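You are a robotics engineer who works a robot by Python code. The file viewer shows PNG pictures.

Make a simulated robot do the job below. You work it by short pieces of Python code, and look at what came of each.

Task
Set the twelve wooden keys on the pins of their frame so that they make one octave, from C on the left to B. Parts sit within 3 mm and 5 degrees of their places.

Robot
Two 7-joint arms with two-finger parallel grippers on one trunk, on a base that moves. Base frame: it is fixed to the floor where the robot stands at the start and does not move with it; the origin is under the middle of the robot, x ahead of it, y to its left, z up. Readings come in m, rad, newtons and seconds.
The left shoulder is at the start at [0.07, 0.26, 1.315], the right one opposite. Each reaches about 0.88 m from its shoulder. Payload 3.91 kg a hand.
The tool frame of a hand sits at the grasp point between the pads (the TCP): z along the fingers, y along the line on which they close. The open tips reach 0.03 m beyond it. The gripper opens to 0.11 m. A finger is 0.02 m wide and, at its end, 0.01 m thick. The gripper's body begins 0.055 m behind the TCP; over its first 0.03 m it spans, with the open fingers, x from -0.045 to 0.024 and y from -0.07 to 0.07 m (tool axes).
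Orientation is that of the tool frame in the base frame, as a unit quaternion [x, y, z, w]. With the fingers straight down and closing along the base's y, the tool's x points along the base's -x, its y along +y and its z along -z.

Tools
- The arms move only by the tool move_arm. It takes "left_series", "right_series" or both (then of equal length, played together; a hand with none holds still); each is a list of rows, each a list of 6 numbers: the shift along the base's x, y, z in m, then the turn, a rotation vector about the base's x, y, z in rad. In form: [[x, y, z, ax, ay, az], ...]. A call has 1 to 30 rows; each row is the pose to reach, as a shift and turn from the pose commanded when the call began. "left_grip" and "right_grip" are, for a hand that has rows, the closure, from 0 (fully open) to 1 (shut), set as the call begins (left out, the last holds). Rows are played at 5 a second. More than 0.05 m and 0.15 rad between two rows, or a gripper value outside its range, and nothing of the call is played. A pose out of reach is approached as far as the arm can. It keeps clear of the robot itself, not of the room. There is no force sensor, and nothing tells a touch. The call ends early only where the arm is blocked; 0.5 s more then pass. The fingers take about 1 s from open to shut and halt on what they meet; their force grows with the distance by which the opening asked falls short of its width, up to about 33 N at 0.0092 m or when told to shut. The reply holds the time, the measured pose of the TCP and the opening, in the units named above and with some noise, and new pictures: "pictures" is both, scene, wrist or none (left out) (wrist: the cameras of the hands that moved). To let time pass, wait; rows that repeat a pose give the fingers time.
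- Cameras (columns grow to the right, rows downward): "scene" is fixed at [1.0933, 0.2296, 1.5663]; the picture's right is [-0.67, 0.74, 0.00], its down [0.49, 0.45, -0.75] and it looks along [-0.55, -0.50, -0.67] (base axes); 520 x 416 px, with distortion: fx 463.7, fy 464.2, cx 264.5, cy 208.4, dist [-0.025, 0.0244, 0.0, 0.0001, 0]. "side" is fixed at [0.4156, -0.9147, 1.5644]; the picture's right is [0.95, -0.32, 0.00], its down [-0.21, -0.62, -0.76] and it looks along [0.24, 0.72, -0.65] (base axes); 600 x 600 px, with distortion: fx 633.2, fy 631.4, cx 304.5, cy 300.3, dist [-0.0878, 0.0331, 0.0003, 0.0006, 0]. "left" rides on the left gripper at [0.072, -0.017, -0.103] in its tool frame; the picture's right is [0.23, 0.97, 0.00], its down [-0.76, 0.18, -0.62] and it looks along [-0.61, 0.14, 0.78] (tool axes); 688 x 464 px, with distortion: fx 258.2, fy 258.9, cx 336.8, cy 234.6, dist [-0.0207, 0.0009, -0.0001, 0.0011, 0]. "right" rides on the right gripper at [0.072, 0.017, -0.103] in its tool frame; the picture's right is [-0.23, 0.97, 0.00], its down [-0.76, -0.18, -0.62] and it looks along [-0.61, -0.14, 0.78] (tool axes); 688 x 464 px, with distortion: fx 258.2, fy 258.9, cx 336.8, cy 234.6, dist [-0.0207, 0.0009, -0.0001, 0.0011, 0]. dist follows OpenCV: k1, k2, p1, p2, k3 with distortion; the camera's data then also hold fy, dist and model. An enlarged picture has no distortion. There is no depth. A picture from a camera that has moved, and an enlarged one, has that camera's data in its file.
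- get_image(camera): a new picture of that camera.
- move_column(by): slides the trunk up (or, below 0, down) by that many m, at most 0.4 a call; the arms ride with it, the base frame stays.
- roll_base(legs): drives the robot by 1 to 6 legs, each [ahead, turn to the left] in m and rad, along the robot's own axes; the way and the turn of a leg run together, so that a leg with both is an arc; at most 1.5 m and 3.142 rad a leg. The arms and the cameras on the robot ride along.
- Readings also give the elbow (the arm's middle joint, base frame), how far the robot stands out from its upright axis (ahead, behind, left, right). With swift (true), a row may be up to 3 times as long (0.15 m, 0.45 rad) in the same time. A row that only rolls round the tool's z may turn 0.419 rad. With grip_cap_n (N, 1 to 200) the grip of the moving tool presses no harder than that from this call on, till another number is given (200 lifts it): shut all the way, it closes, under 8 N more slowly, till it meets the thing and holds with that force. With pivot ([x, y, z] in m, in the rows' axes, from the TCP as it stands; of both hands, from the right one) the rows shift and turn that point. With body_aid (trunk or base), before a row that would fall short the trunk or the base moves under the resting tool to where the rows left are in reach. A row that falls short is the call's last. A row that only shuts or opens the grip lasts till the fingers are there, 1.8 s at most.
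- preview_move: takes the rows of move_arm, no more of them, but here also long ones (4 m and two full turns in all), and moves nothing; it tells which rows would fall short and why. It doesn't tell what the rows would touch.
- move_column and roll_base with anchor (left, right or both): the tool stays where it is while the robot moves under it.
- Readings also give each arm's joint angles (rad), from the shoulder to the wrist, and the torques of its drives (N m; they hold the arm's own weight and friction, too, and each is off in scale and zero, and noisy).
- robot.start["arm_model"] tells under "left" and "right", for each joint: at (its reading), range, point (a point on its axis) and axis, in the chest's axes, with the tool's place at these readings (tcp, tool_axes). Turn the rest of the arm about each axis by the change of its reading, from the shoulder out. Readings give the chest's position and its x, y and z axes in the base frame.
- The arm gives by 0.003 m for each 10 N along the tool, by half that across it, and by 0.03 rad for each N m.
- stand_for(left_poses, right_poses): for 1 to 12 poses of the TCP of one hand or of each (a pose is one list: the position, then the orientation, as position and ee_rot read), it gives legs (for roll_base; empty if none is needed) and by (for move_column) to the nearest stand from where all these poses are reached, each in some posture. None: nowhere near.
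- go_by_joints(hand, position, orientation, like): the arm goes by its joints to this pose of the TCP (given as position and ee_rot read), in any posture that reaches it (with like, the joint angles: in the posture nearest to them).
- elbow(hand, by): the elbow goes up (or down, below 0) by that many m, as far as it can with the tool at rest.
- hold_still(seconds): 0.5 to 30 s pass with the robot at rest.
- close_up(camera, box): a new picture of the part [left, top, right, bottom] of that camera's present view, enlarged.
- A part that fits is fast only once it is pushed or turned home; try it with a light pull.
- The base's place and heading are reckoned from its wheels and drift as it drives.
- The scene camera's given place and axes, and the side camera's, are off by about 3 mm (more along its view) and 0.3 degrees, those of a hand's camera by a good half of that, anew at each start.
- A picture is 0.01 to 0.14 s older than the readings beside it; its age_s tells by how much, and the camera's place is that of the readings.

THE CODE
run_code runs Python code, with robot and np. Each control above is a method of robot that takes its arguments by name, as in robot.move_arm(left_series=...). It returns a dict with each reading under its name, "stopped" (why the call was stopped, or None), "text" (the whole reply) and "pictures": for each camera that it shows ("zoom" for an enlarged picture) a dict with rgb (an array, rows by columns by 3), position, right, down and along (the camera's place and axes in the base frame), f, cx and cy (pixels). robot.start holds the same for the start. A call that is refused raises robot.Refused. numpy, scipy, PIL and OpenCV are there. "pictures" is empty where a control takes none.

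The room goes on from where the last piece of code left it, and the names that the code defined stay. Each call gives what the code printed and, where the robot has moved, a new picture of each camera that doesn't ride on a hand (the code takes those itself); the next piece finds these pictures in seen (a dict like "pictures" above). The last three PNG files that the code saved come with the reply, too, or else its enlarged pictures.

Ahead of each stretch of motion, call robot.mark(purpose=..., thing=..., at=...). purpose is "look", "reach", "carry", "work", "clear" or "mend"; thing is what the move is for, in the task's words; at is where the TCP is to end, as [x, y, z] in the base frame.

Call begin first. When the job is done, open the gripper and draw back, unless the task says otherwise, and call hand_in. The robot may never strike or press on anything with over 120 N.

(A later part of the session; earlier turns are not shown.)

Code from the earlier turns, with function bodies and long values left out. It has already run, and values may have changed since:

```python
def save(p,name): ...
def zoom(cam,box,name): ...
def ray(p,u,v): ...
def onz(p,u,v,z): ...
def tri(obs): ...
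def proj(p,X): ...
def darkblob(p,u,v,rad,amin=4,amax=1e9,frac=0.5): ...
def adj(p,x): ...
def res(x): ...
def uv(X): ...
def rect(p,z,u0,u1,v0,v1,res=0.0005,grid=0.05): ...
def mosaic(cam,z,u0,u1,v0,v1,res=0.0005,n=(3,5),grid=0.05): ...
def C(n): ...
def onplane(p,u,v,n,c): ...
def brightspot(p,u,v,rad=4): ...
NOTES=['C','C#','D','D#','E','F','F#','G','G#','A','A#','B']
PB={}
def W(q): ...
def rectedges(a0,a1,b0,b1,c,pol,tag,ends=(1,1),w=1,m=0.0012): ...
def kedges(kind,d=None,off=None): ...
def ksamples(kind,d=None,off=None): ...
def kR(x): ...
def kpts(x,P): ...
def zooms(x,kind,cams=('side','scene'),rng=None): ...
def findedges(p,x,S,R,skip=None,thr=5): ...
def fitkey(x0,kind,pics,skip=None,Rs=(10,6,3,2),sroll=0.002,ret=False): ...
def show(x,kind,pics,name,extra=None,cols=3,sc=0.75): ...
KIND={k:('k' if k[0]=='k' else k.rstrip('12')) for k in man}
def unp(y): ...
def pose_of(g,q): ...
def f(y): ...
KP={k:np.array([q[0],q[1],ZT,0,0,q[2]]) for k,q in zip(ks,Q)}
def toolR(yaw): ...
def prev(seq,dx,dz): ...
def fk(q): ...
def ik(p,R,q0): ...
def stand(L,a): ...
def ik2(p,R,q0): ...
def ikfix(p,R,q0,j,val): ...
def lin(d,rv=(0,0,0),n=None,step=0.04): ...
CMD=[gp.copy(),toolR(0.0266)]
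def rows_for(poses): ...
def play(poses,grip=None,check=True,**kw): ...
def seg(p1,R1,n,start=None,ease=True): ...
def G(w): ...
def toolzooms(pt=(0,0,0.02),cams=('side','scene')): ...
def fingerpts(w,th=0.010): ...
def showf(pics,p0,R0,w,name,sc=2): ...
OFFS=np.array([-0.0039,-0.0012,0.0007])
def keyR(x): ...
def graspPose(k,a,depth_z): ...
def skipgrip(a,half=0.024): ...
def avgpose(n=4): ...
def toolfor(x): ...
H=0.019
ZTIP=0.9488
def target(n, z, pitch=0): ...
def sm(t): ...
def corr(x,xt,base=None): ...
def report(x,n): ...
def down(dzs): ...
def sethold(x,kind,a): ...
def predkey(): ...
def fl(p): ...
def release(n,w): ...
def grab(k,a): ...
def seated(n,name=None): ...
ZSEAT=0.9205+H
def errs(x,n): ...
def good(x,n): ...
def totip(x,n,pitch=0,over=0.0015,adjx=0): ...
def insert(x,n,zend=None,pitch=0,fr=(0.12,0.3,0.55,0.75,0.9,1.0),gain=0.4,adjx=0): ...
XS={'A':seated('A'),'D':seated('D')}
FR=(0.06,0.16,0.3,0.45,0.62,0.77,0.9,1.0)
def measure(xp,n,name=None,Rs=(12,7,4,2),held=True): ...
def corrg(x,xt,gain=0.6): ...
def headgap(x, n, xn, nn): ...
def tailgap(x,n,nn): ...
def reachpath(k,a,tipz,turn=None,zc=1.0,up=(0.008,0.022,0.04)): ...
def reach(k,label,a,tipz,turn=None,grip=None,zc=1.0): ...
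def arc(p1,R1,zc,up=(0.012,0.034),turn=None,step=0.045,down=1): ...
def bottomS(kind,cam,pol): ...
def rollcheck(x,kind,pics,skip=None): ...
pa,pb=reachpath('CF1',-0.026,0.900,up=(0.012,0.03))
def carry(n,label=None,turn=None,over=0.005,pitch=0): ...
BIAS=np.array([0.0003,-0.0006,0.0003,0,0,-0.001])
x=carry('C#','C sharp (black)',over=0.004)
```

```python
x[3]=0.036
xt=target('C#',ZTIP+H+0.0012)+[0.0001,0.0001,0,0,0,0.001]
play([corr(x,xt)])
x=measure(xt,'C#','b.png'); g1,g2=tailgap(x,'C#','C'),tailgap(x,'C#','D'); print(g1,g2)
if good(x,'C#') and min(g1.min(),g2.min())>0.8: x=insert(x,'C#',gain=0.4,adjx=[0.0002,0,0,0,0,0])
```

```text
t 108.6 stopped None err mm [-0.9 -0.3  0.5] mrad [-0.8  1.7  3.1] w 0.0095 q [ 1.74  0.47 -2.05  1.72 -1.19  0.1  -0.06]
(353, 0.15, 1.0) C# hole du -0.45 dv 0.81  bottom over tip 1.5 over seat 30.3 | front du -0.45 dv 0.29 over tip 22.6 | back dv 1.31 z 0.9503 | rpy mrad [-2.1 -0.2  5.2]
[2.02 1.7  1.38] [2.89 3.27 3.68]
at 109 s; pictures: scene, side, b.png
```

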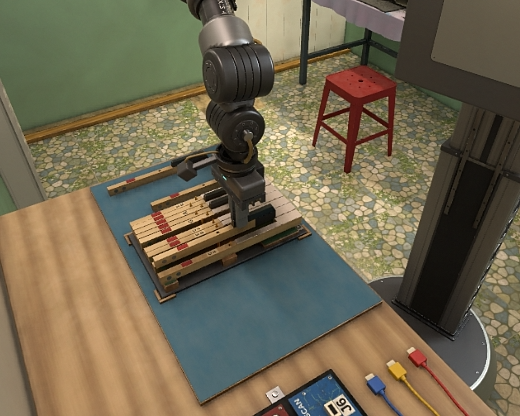

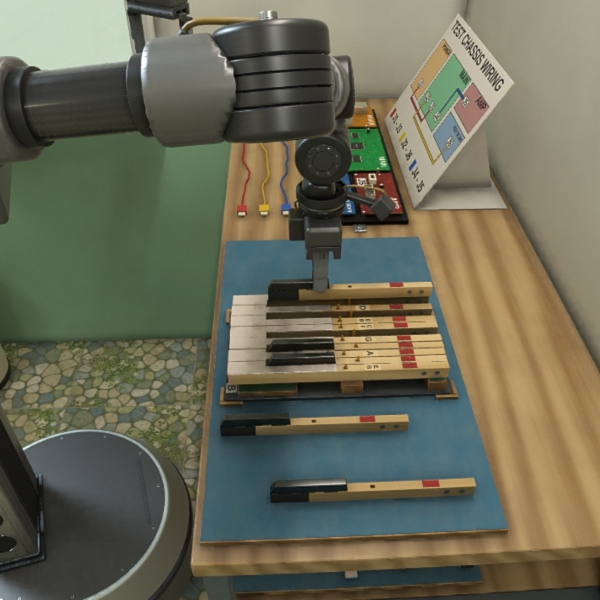

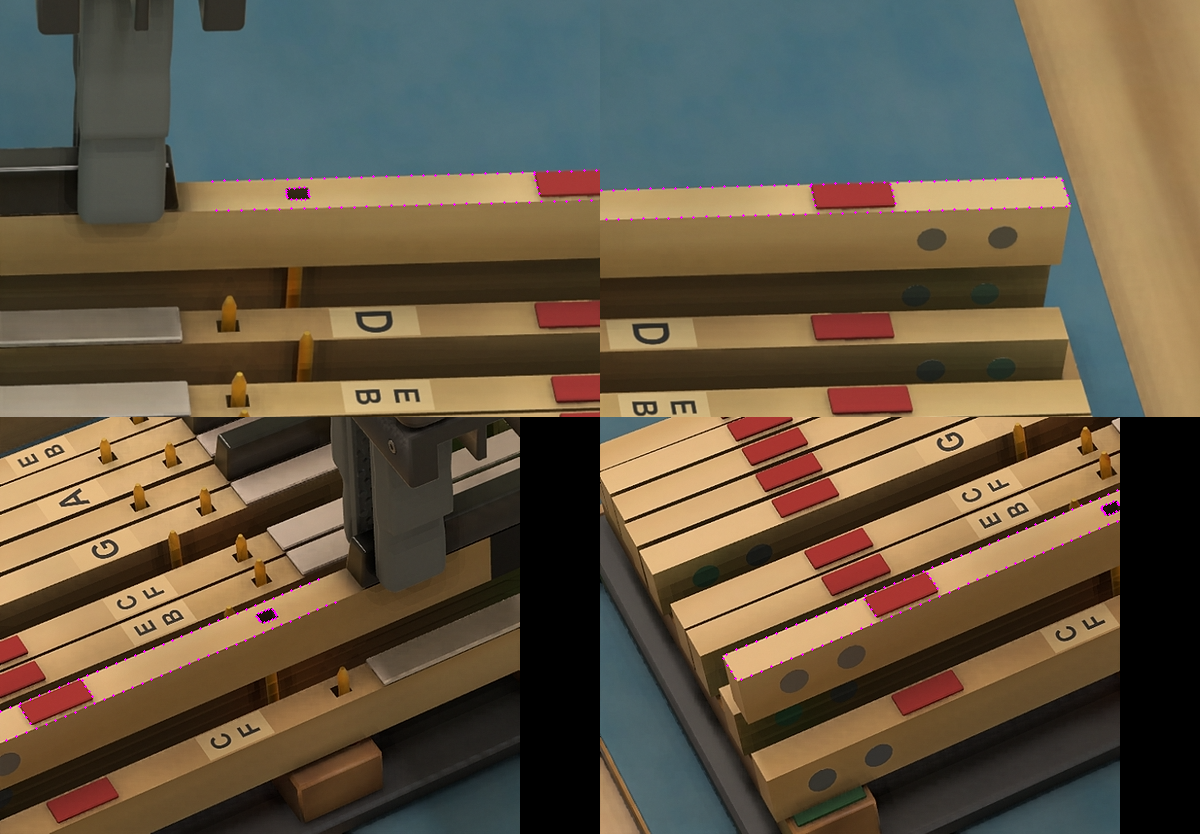

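```python
x=insert(x,'C#',fr=(0.02,0.1,0.28,0.5,0.72,0.9,1.0),gain=0.8,adjx=[0.0001,0,0,0,0,0.001])
```

```text
t 110.3 stopped None err mm [ 0.6 -0.1  1. ] mrad [-1.   3.4 -0.5] w 0.0095 q [ 1.69  0.46 -2.06  1.68 -1.16  0.06 -0.08]
(366, 0.14, 0.99) C# hole du 0.23 dv -0.39  bottom over tip -28.0 over seat 0.8 | front du 0.23 dv -0.14 over tip -6.9 | back dv -0.87 z 0.9208 | rpy mrad [-1.1  0.1 -2.6]
at 110 s; pictures: scene, side, b.png
```

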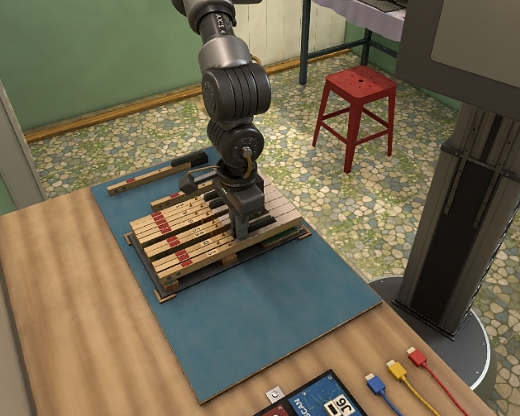

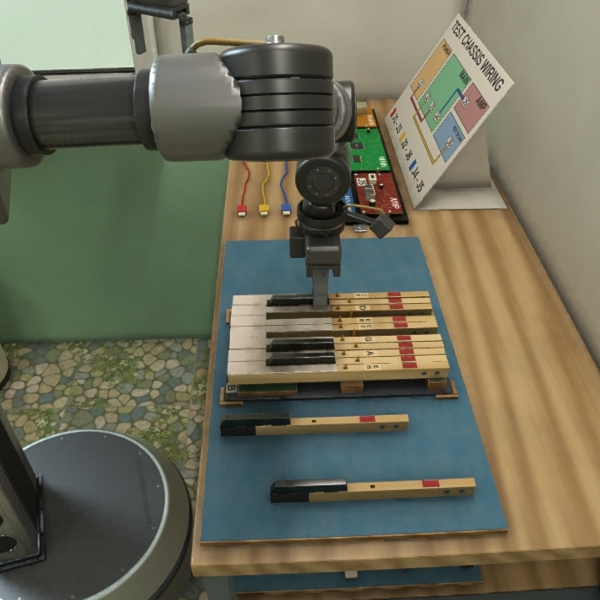

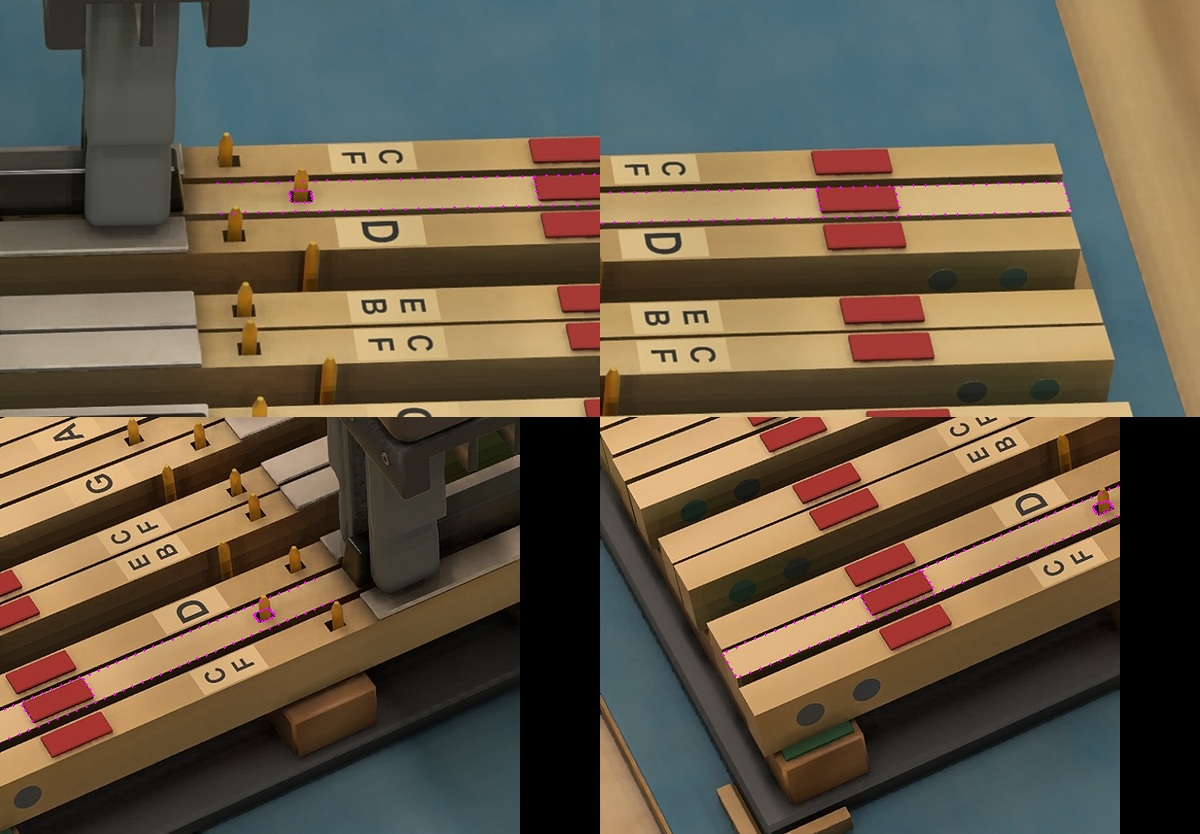

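```python
def grab(k,a):
    play([tuple(CMD)],1.0)
    kind=KIND[k]; pics=zooms(KP[k],kind); x,info=fitkey(KP[k],kind,pics,skipgrip(a),Rs=(10,6,3,2),sroll=0.02); print('gripped',k,info,'shift',x-KP[k])
    sethold(x,kind,a); show(x,kind,pics,'a.png'); return x
release('C sharp (black)',0.018)
OFFS[1]=-0.0006
reach('k4','D sharp (black)',-0.045,0.9154,zc=1.008)
x=grab('k4',-0.045)
for n in ['C#','D','E']: XS[n]=seated(n)
BIAS=np.array([0.0005,-0.0001,0.0002,0,0,0.0])
x=carry('D#','D sharp (black)',over=0.004)
print(tailgap(x,'D#','D'),tailgap(x,'D#','E'))
```

```text
t 111.1 stopped None err mm [-0.2  0.5 -0.5] mrad [-1.   3.4 -0.5] w 0.0175 q [ 1.68  0.46 -2.06  1.68 -1.16  0.06 -0.08]
t 114.3 stopped None err mm [0.6 0.1 0.3] mrad [-2.3  1.7 -3. ] w 0.0175 q [ 1.65  1.05 -2.12  2.02 -1.12 -0.16 -0.36]
t 114.8 stopped None err mm [ 0.8 -1.2  0. ] mrad [-2.3  1.7 -3. ] w 0.0094 q [ 1.65  1.05 -2.12  2.02 -1.12 -0.16 -0.36]
gripped k4 (368, 0.1, 1.0) shift [-0.0001 -0.0008  0.0002  0.0352  0.0004 -0.0015]
(365, 0.14, 1.0) C# hole du 0.12 dv -0.41  bottom over tip -28.3 over seat 0.5 | front du 0.12 dv -0.21 over tip -7.1 | back dv -0.81 z 0.9205 | rpy mrad [ 1.9  0.3 -2. ]
(471, 0.12, 1.0) D hole du -0.07 dv -0.44  bottom over tip -28.3 over seat 0.5 | front du -0.07 dv -0.55 over tip -7.2 | back dv -0.31 z 0.9205 | rpy mrad [ 2.3 -0.1  2.1]
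(533, 0.09, 0.99) E hole du -0.01 dv 0.24  bottom over tip -28.3 over seat 0.5 | front du -0.03 dv -0.16 over tip -7.2 | back dv 0.67 z 0.9205 | rpy mrad [ 4.  -0.1  4.3]
t 117.0 stopped None err mm [ 0.2 -1.1 -0.3] mrad [ 3.2 -2.1 -1. ] w 0.0093 q [ 1.73  0.55 -2.    1.76 -1.24  0.06 -0.1 ]
(340, 0.12, 0.99) D# hole du 0.22 dv -0.00  bottom over tip 3.2 over seat 32.0 | front du 0.22 dv 0.03 over tip 24.2 | back dv -0.05 z 0.9521 | rpy mrad [ 2.9 -0.5  0.8]
vs predicted [ 0.0007 -0.0002 -0.0006  0.0029 -0.0005 -0.0004]
side 1 67 [-0.057 -0.054 -0.05 ]
side -1 24 [0.02  0.023 0.024]
scene 1 75 [0.002 0.006 0.009]
[1.52 1.67 1.83] [2.59 2.18 1.75]
at 117 s; pictures: scene, side, a.png, b.png
```

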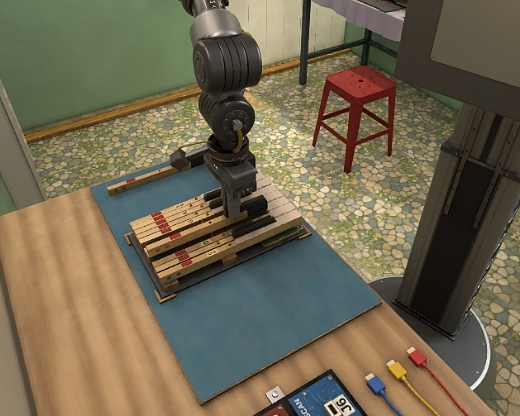

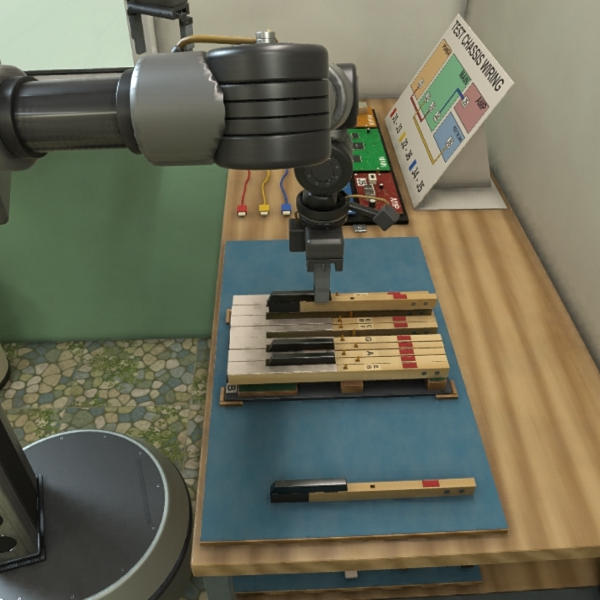

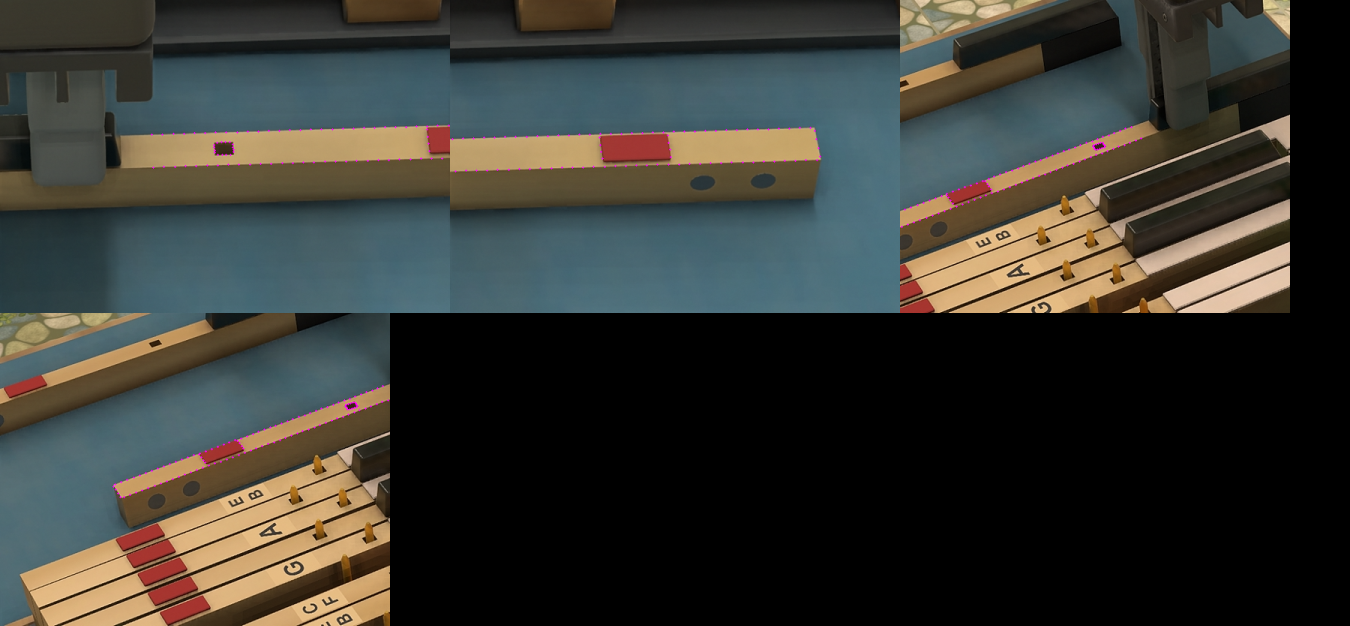

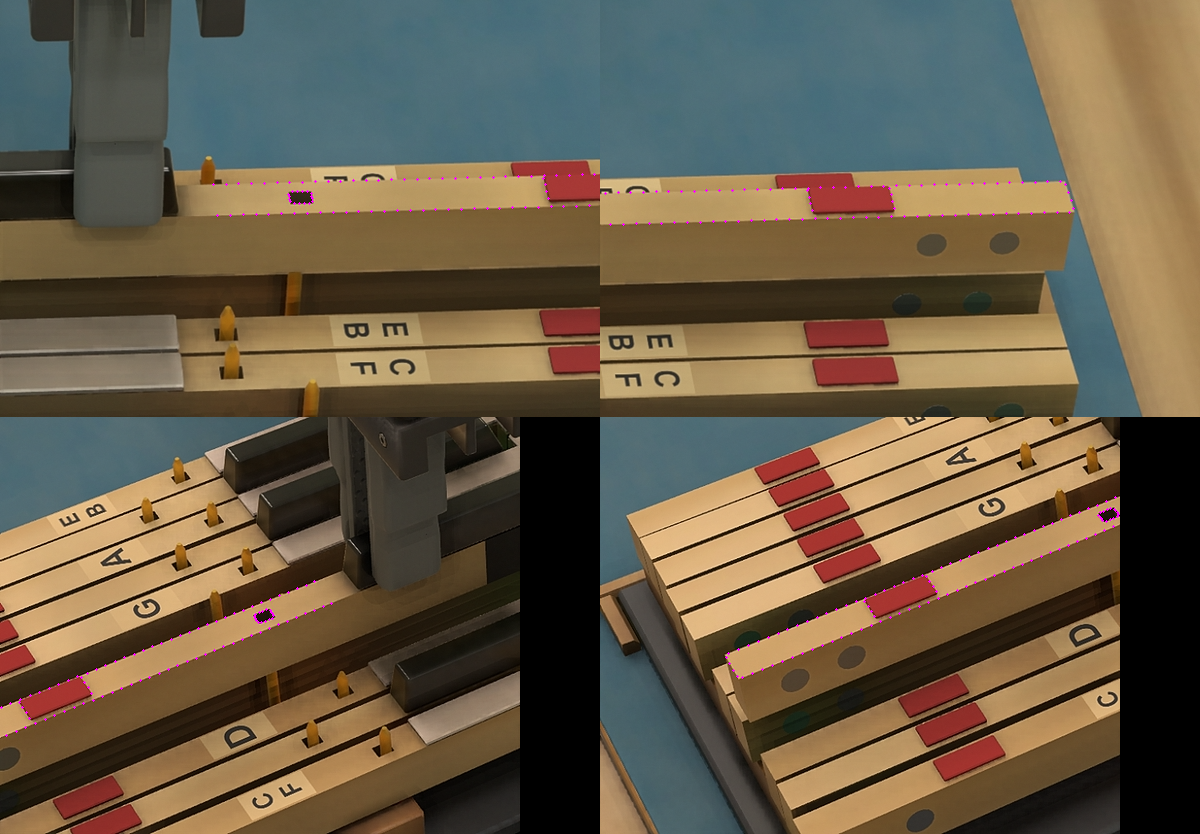

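```python
x=insert(x,'D#',fr=FR,gain=0.5,adjx=[0.0002,0,0,0,0,0])
```

```text
t 119.0 stopped None err mm [ 0.3 -0.8 -0.1] mrad [ 2.9 -0.4 -1.3] w 0.0093 q [ 1.66  0.54 -2.02  1.72 -1.2   0.02 -0.12]
(365, 0.08, 1.0) D# hole du 0.47 dv 0.49  bottom over tip -28.2 over seat 0.6 | front du 0.47 dv 0.65 over tip -7.1 | back dv 0.28 z 0.9206 | rpy mrad [ 0.1  0.3 -0.4]
at 119 s; pictures: scene, side, b.png
```

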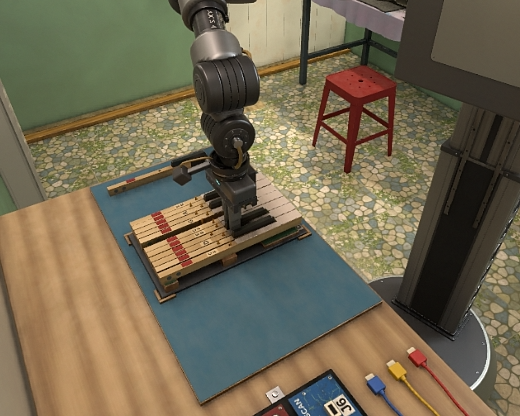

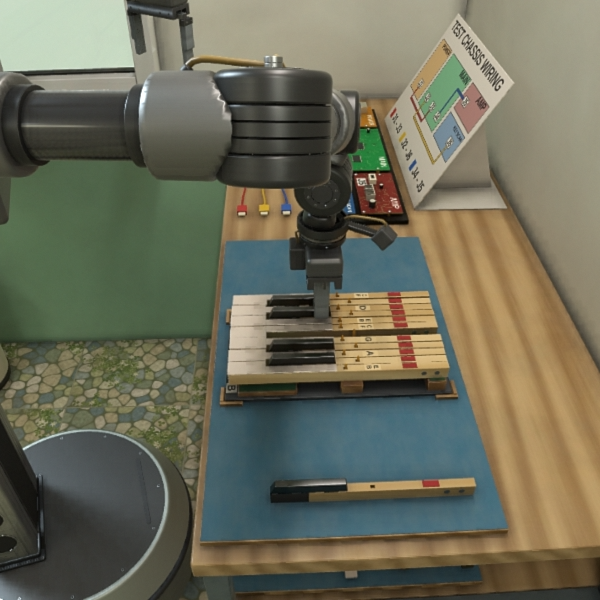

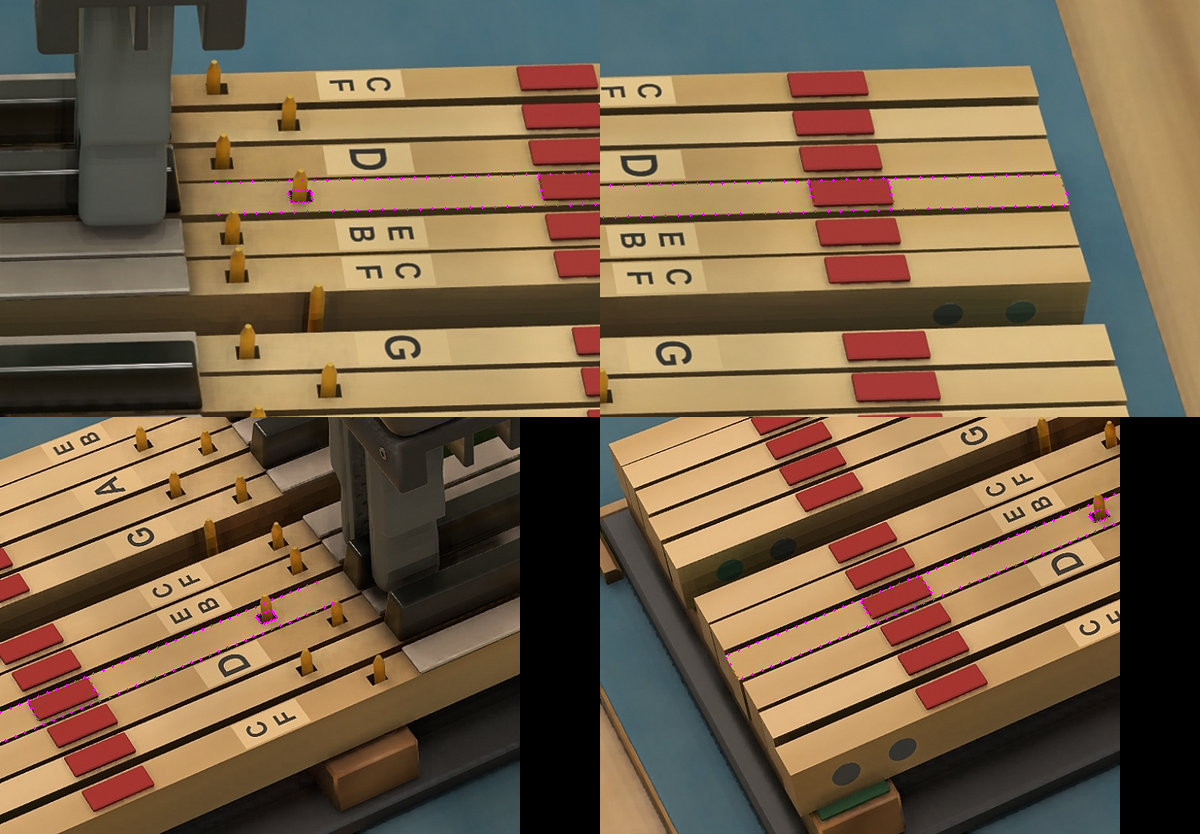

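```python
release('D sharp (black)',0.0168)
OFFS[1]=-0.0007
reach('k5','F sharp (black)',-0.045,0.9154,zc=1.008)
x=grab('k5',-0.045)
for n in ['D#','F','G']: XS[n]=seated(n)
BIAS=np.array([0.0005,-0.0003,0.0,0,0,0.0])
x=carry('F#','F sharp (black)',over=0.004)
print(tailgap(x,'F#','F'),tailgap(x,'F#','G'))
```

```text
t 119.8 stopped None err mm [ 0.4 -0.6 -0.3] mrad [ 2.9 -0.4 -1.3] w 0.0168 q [ 1.66  0.54 -2.02  1.72 -1.2   0.02 -0.12]
t 123.2 stopped None err mm [ 0.4  0.2 -1.7] mrad [1.4 4.2 1.5] w 0.0168 q [ 1.69  1.15 -2.17  1.66 -1.08  0.01 -0.79]
t 124.0 stopped None err mm [ 0.4  0.4 -1.8] mrad [1.4 4.2 1.5] w 0.0096 q [ 1.69  1.15 -2.17  1.66 -1.08  0.01 -0.79]
gripped k5 (356, 0.1, 1.0) shift [-0.0001  0.0002  0.0001 -0.0009  0.0009  0.0003]
(237, 0.11, 1.0) D# hole du 0.44 dv 0.61  bottom over tip -28.2 over seat 0.6 | front du 0.44 dv 0.90 over tip -6.9 | back dv 0.23 z 0.9204 | rpy mrad [-0.4  1.7 -1.8]
(403, 0.13, 0.97) F hole du 0.04 dv 0.20  bottom over tip -28.2 over seat 0.6 | front du 0.06 dv -0.33 over tip -7.0 | back dv 0.69 z 0.9204 | rpy mrad [3.1 1.  4.7]
(435, 0.09, 0.95) G hole du 0.34 dv 0.35  bottom over tip -28.3 over seat 0.5 | front du 0.34 dv 0.31 over tip -7.3 | back dv 0.35 z 0.9205 | rpy mrad [ 0.7 -0.2  1.2]
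t 126.4 stopped None err mm [-0.1 -0.3 -0.5] mrad [ 2.5  5.4 -1.3] w 0.0096 q [ 1.74  0.69 -2.01  1.81 -1.21  0.05 -0.18]
(271, 0.09, 0.99) F# hole du -0.37 dv -1.07  bottom over tip 3.6 over seat 32.4 | front du -0.37 dv -0.94 over tip 24.9 | back dv -1.28 z 0.9522 | rpy mrad [-1.   1.6 -0.5]
vs predicted [ 0.0002 -0.0013 -0.0004 -0.001   0.0016 -0.0017]
side 1 66 [0.003 0.006 0.009]
scene 1 78 [0.102 0.104 0.106]
scene -1 78 [-0.003 -0.     0.002]
[2.06 2.68 3.33] [ 0.25  0.04 -0.17]
at 126 s; pictures: scene, side, a.png, b.png
```

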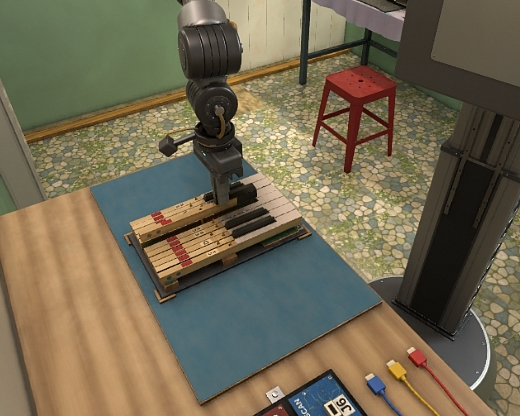

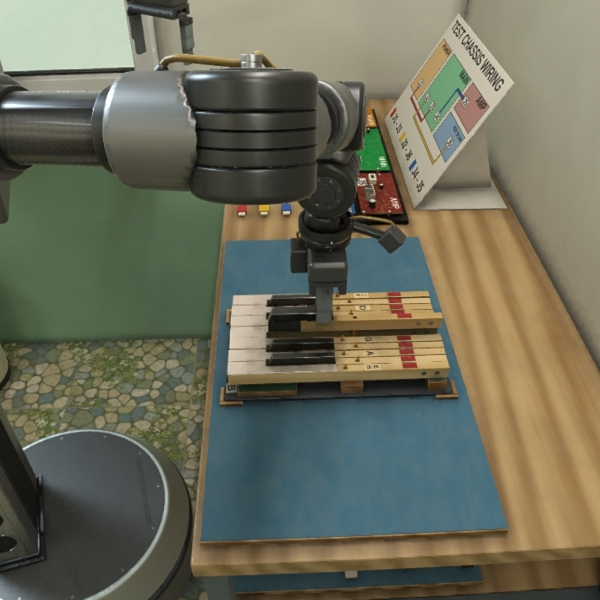

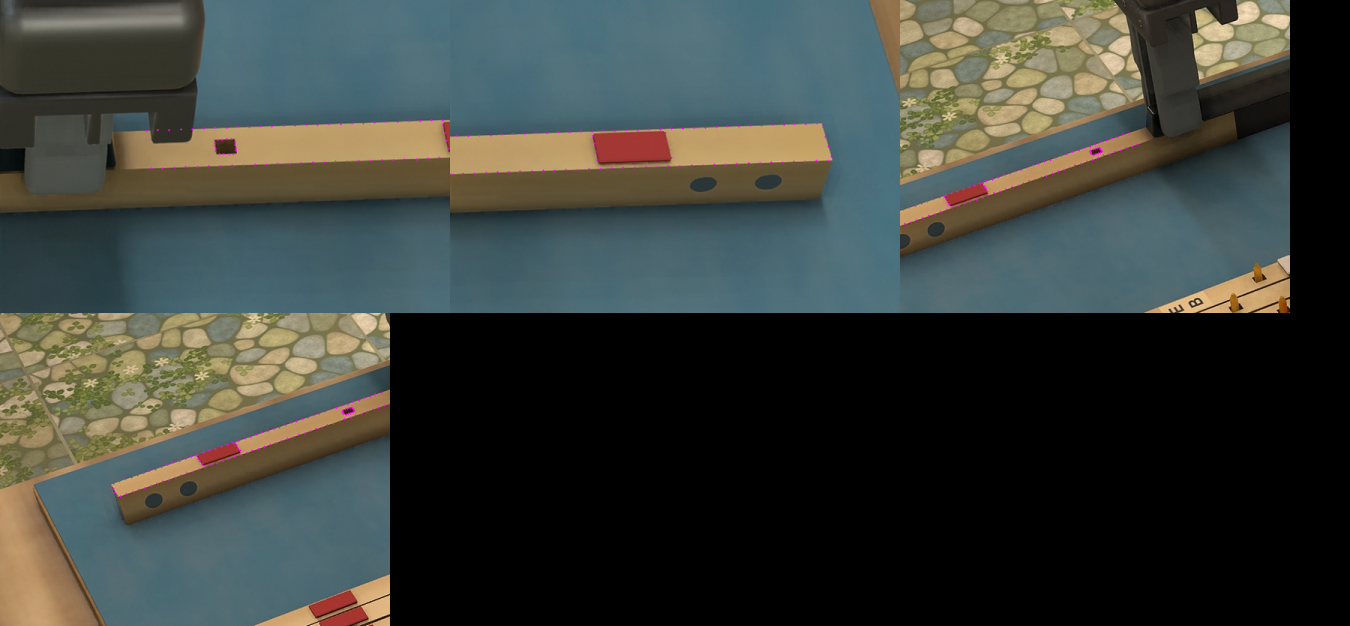

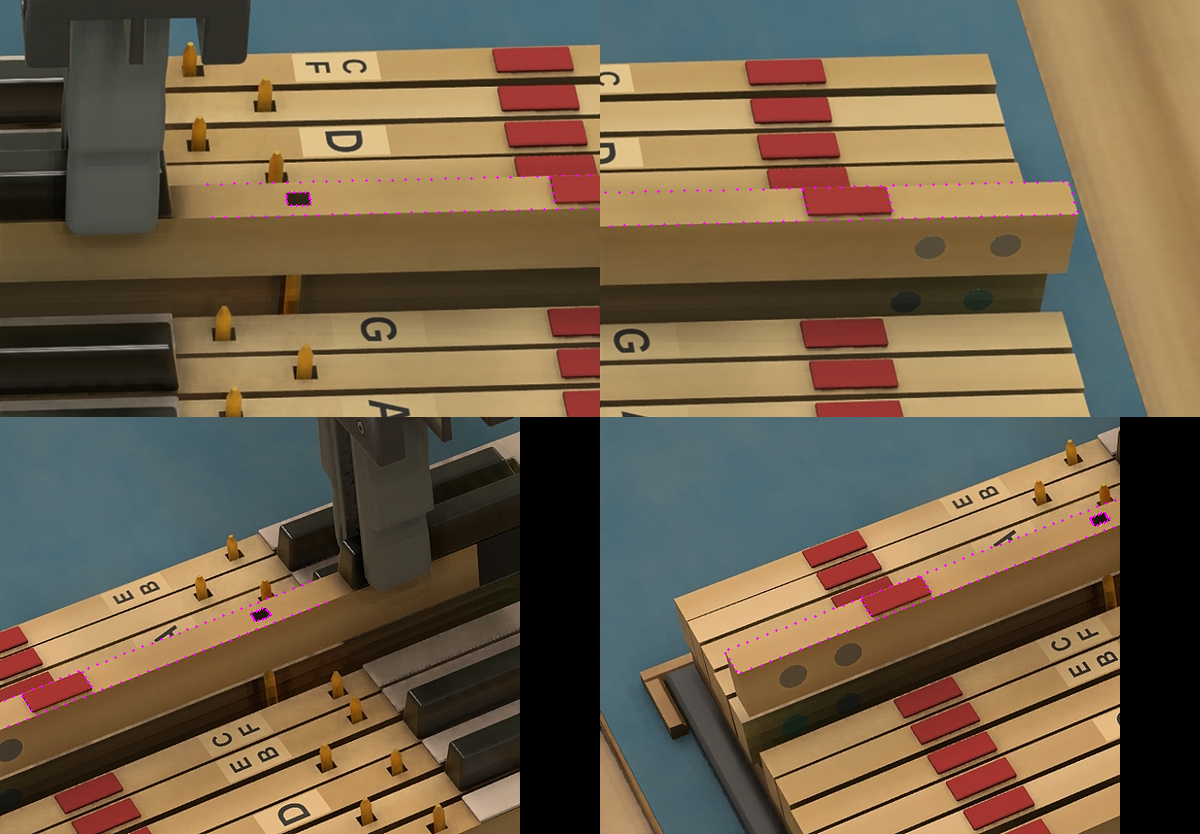

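```python
xt=target('F#',ZTIP+H+0.0012)+[0.0001,0.0002,0,0,0,0.001]
play([corrg(x,xt,0.9)])
x=measure(xt,'F#','b.png'); g1,g2=tailgap(x,'F#','F'),tailgap(x,'F#','G'); print(g1,g2)
if good(x,'F#') and min(g1.min(),g2.min())>0.7: x=insert(x,'F#',zend=ZSEAT+0.0007,gain=0.4,adjx=[0.0002,0.0002,0,0,0,0.001])
```

```text
t 126.9 stopped None err mm [ 1.4 -0.   0.7] mrad [-2.6  0.1 -1.8] w 0.0096 q [ 1.73  0.68 -2.01  1.81 -1.21  0.04 -0.18]
(263, 0.07, 0.99) F# hole du 0.48 dv 0.36  bottom over tip 1.9 over seat 30.7 | front du 0.48 dv 0.41 over tip 22.6 | back dv 0.25 z 0.9511 | rpy mrad [-3.  -3.8  0.3]
[0.72 1.25 1.8 ] [1.58 1.47 1.35]
t 128.6 stopped None err mm [-0.4 -0.  -1. ] mrad [-2.6 -1.4 -2.6] w 0.0096 q [ 1.67  0.67 -2.02  1.78 -1.17 -0.01 -0.2 ]
(335, 0.17, 0.99) F# hole du 0.06 dv 0.14  bottom over tip -27.7 over seat 1.1 | front du 0.06 dv 0.23 over tip -7.2 | back dv -0.05 z 0.9217 | rpy mrad [-0.3 -5.2 -0.3]
at 129 s; pictures: scene, side, b.png
```

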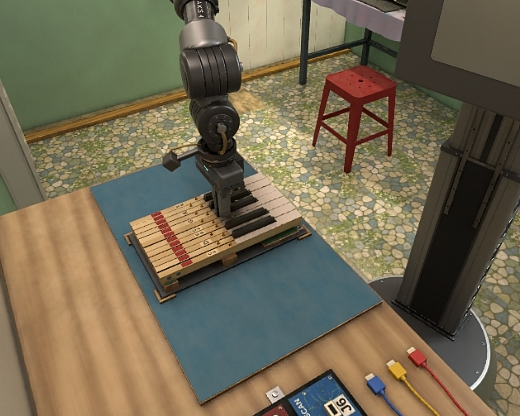

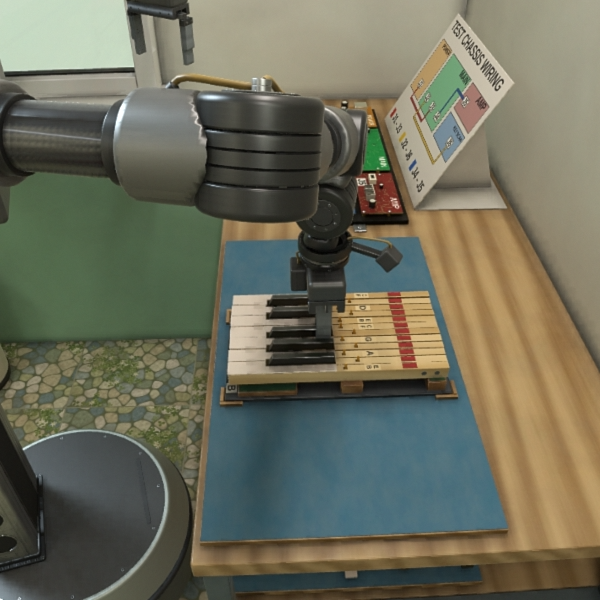

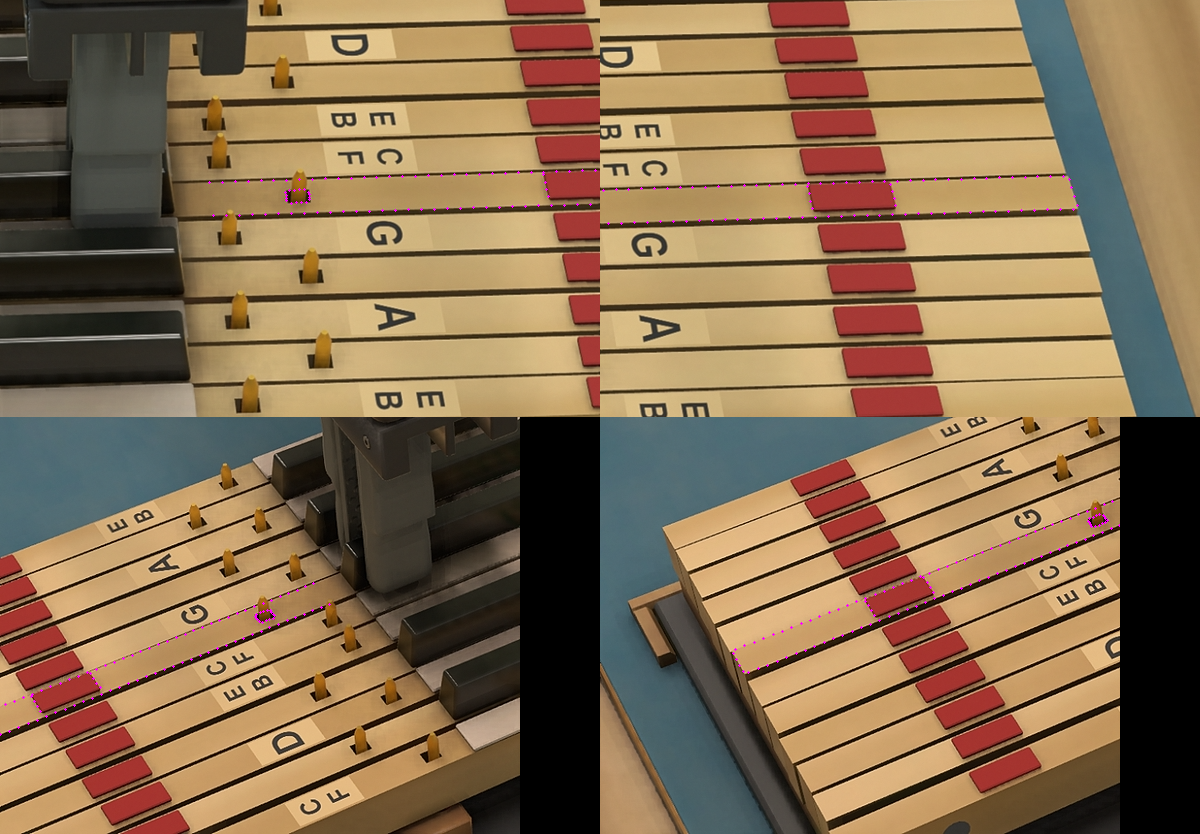

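```python
release('F sharp (black)',0.0158)
p0,R0=CMD
end=W([0.58,-0.07,1.10])
robot.mark(purpose='clear',thing='the keys',at=fl(end))
play([(p0+[0,0,h],R0) for h in (0.008,0.022,0.04)])
play(seg(end,R0,7),0.0)
for n in NOTES: XS[n]=seated(n)
zoom('side',[210,265,470,415],'fin1'); zoom('scene',[115,165,325,310],'fin2')
```

```text
t 129.4 stopped None err mm [-0.3  0.2 -1.2] mrad [-2.9  0.5 -2.6] w 0.0156 q [ 1.67  0.67 -2.02  1.78 -1.17 -0.01 -0.2 ]
t 130.6 stopped None err mm [ 0.7 -0.2  0.2] mrad [-2.6 -1.4 -2.6] w 0.0156 q [ 1.76  0.68 -2.02  1.83 -1.22  0.06 -0.16]
t 132.4 stopped None err mm [-0.6  0.4  0.7] mrad [-4.8  0.3 -4.5] w 0.11 q [ 1.99  0.61 -1.93  2.37 -1.25  0.16  0.43]
(555, 0.2, 0.99) C hole du 1.06 dv 0.05  bottom over tip -28.3 over seat 0.5 | front du 1.08 dv -0.24 over tip -7.3 | back dv 0.23 z 0.9205 | rpy mrad [ 0.9 -0.3  2.5]
(364, 0.14, 1.0) C# hole du 0.13 dv -0.05  bottom over tip -28.3 over seat 0.5 | front du 0.14 dv 0.58 over tip -7.2 | back dv -1.01 z 0.9205 | rpy mrad [ 2.   0.2 -6.5]
(506, 0.12, 1.0) D hole du -0.07 dv -0.43  bottom over tip -28.3 over seat 0.5 | front du -0.07 dv -0.52 over tip -7.2 | back dv -0.34 z 0.9205 | rpy mrad [ 1.6 -0.   1.9]
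(366, 0.09, 1.0) D# hole du 0.45 dv 0.50  bottom over tip -28.3 over seat 0.5 | front du 0.45 dv 0.66 over tip -7.2 | back dv 0.30 z 0.9205 | rpy mrad [ 1.2  0.3 -0.4]
(547, 0.12, 0.99) E hole du -0.01 dv 0.22  bottom over tip -28.3 over seat 0.5 | front du -0.03 dv -0.16 over tip -7.2 | back dv 0.65 z 0.9205 | rpy mrad [ 2.5 -0.1  4.2]
(562, 0.11, 0.99) F hole du 0.07 dv 0.06  bottom over tip -28.3 over seat 0.5 | front du 0.10 dv -0.58 over tip -7.2 | back dv 0.68 z 0.9205 | rpy mrad [1.3 0.1 5.5]
(362, 0.11, 1.0) F# hole du 0.37 dv 0.33  bottom over tip -28.3 over seat 0.5 | front du 0.37 dv 0.38 over tip -7.2 | back dv 0.20 z 0.9205 | rpy mrad [1.6 0.3 0.2]
(552, 0.12, 0.89) G hole du 0.36 dv 0.42  bottom over tip -28.3 over seat 0.5 | front du 0.36 dv 0.40 over tip -7.2 | back dv 0.40 z 0.9205 | rpy mrad [ 2.6 -0.   1.1]
(363, 0.13, 1.0) G# hole du 0.33 dv 0.20  bottom over tip -28.2 over seat 0.6 | front du 0.33 dv 0.51 over tip -7.2 | back dv -0.23 z 0.9205 | rpy mrad [ 1.3  0.  -2.3]
(601, 0.19, 0.99) A hole du -0.37 dv -0.63  bottom over tip -28.3 over seat 0.5 | front du -0.37 dv -0.65 over tip -7.2 | back dv -0.57 z 0.9206 | rpy mrad [-2.4 -0.3  1.7]
(366, 0.19, 1.0) A# hole du -0.50 dv -0.44  bottom over tip -28.3 over seat 0.5 | front du -0.50 dv -0.36 over tip -7.2 | back dv -0.54 z 0.9205 | rpy mrad [ 3.6 -0.1  0.4]
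(594, 0.14, 0.91) B hole du -0.39 dv -0.23  bottom over tip -28.3 over seat 0.5 | front du -0.41 dv -0.69 over tip -7.2 | back dv 0.28 z 0.9206 | rpy mrad [ 2.3 -0.4  4.8]
at 132 s; pictures: scene, side, fin1.png, fin2.png
```

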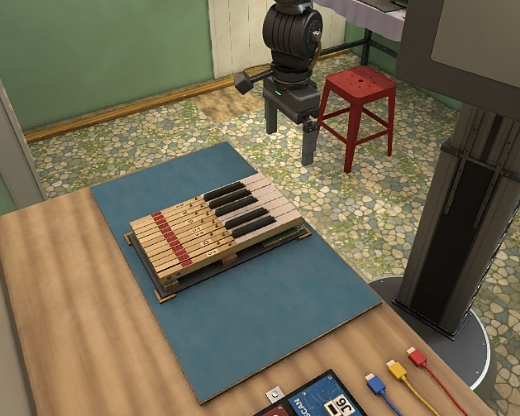

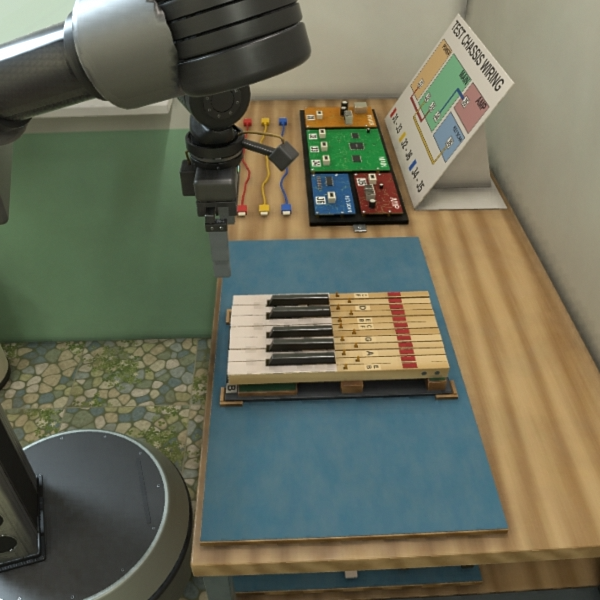

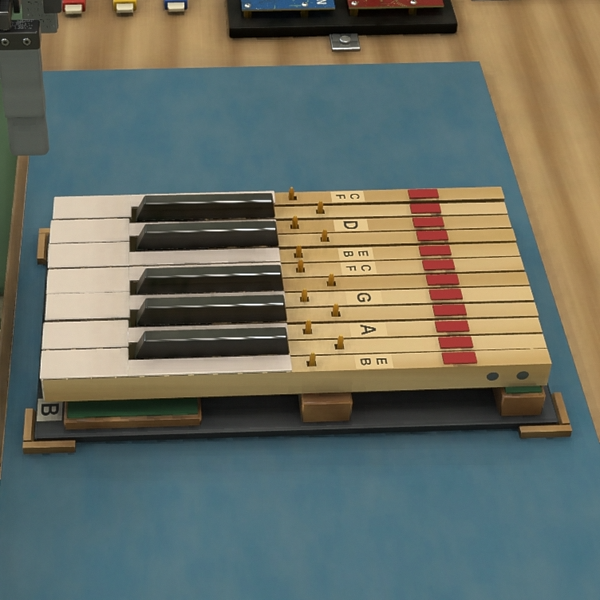

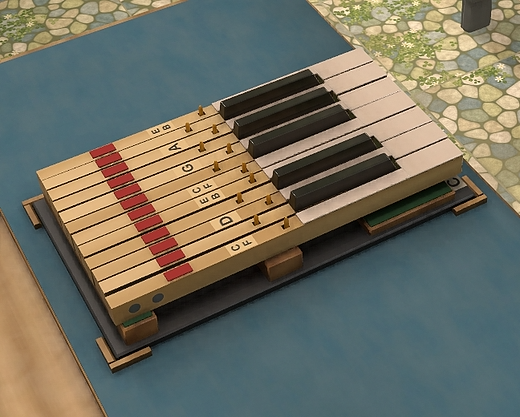

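Request:
hand_in()

```text
Handed in.
```

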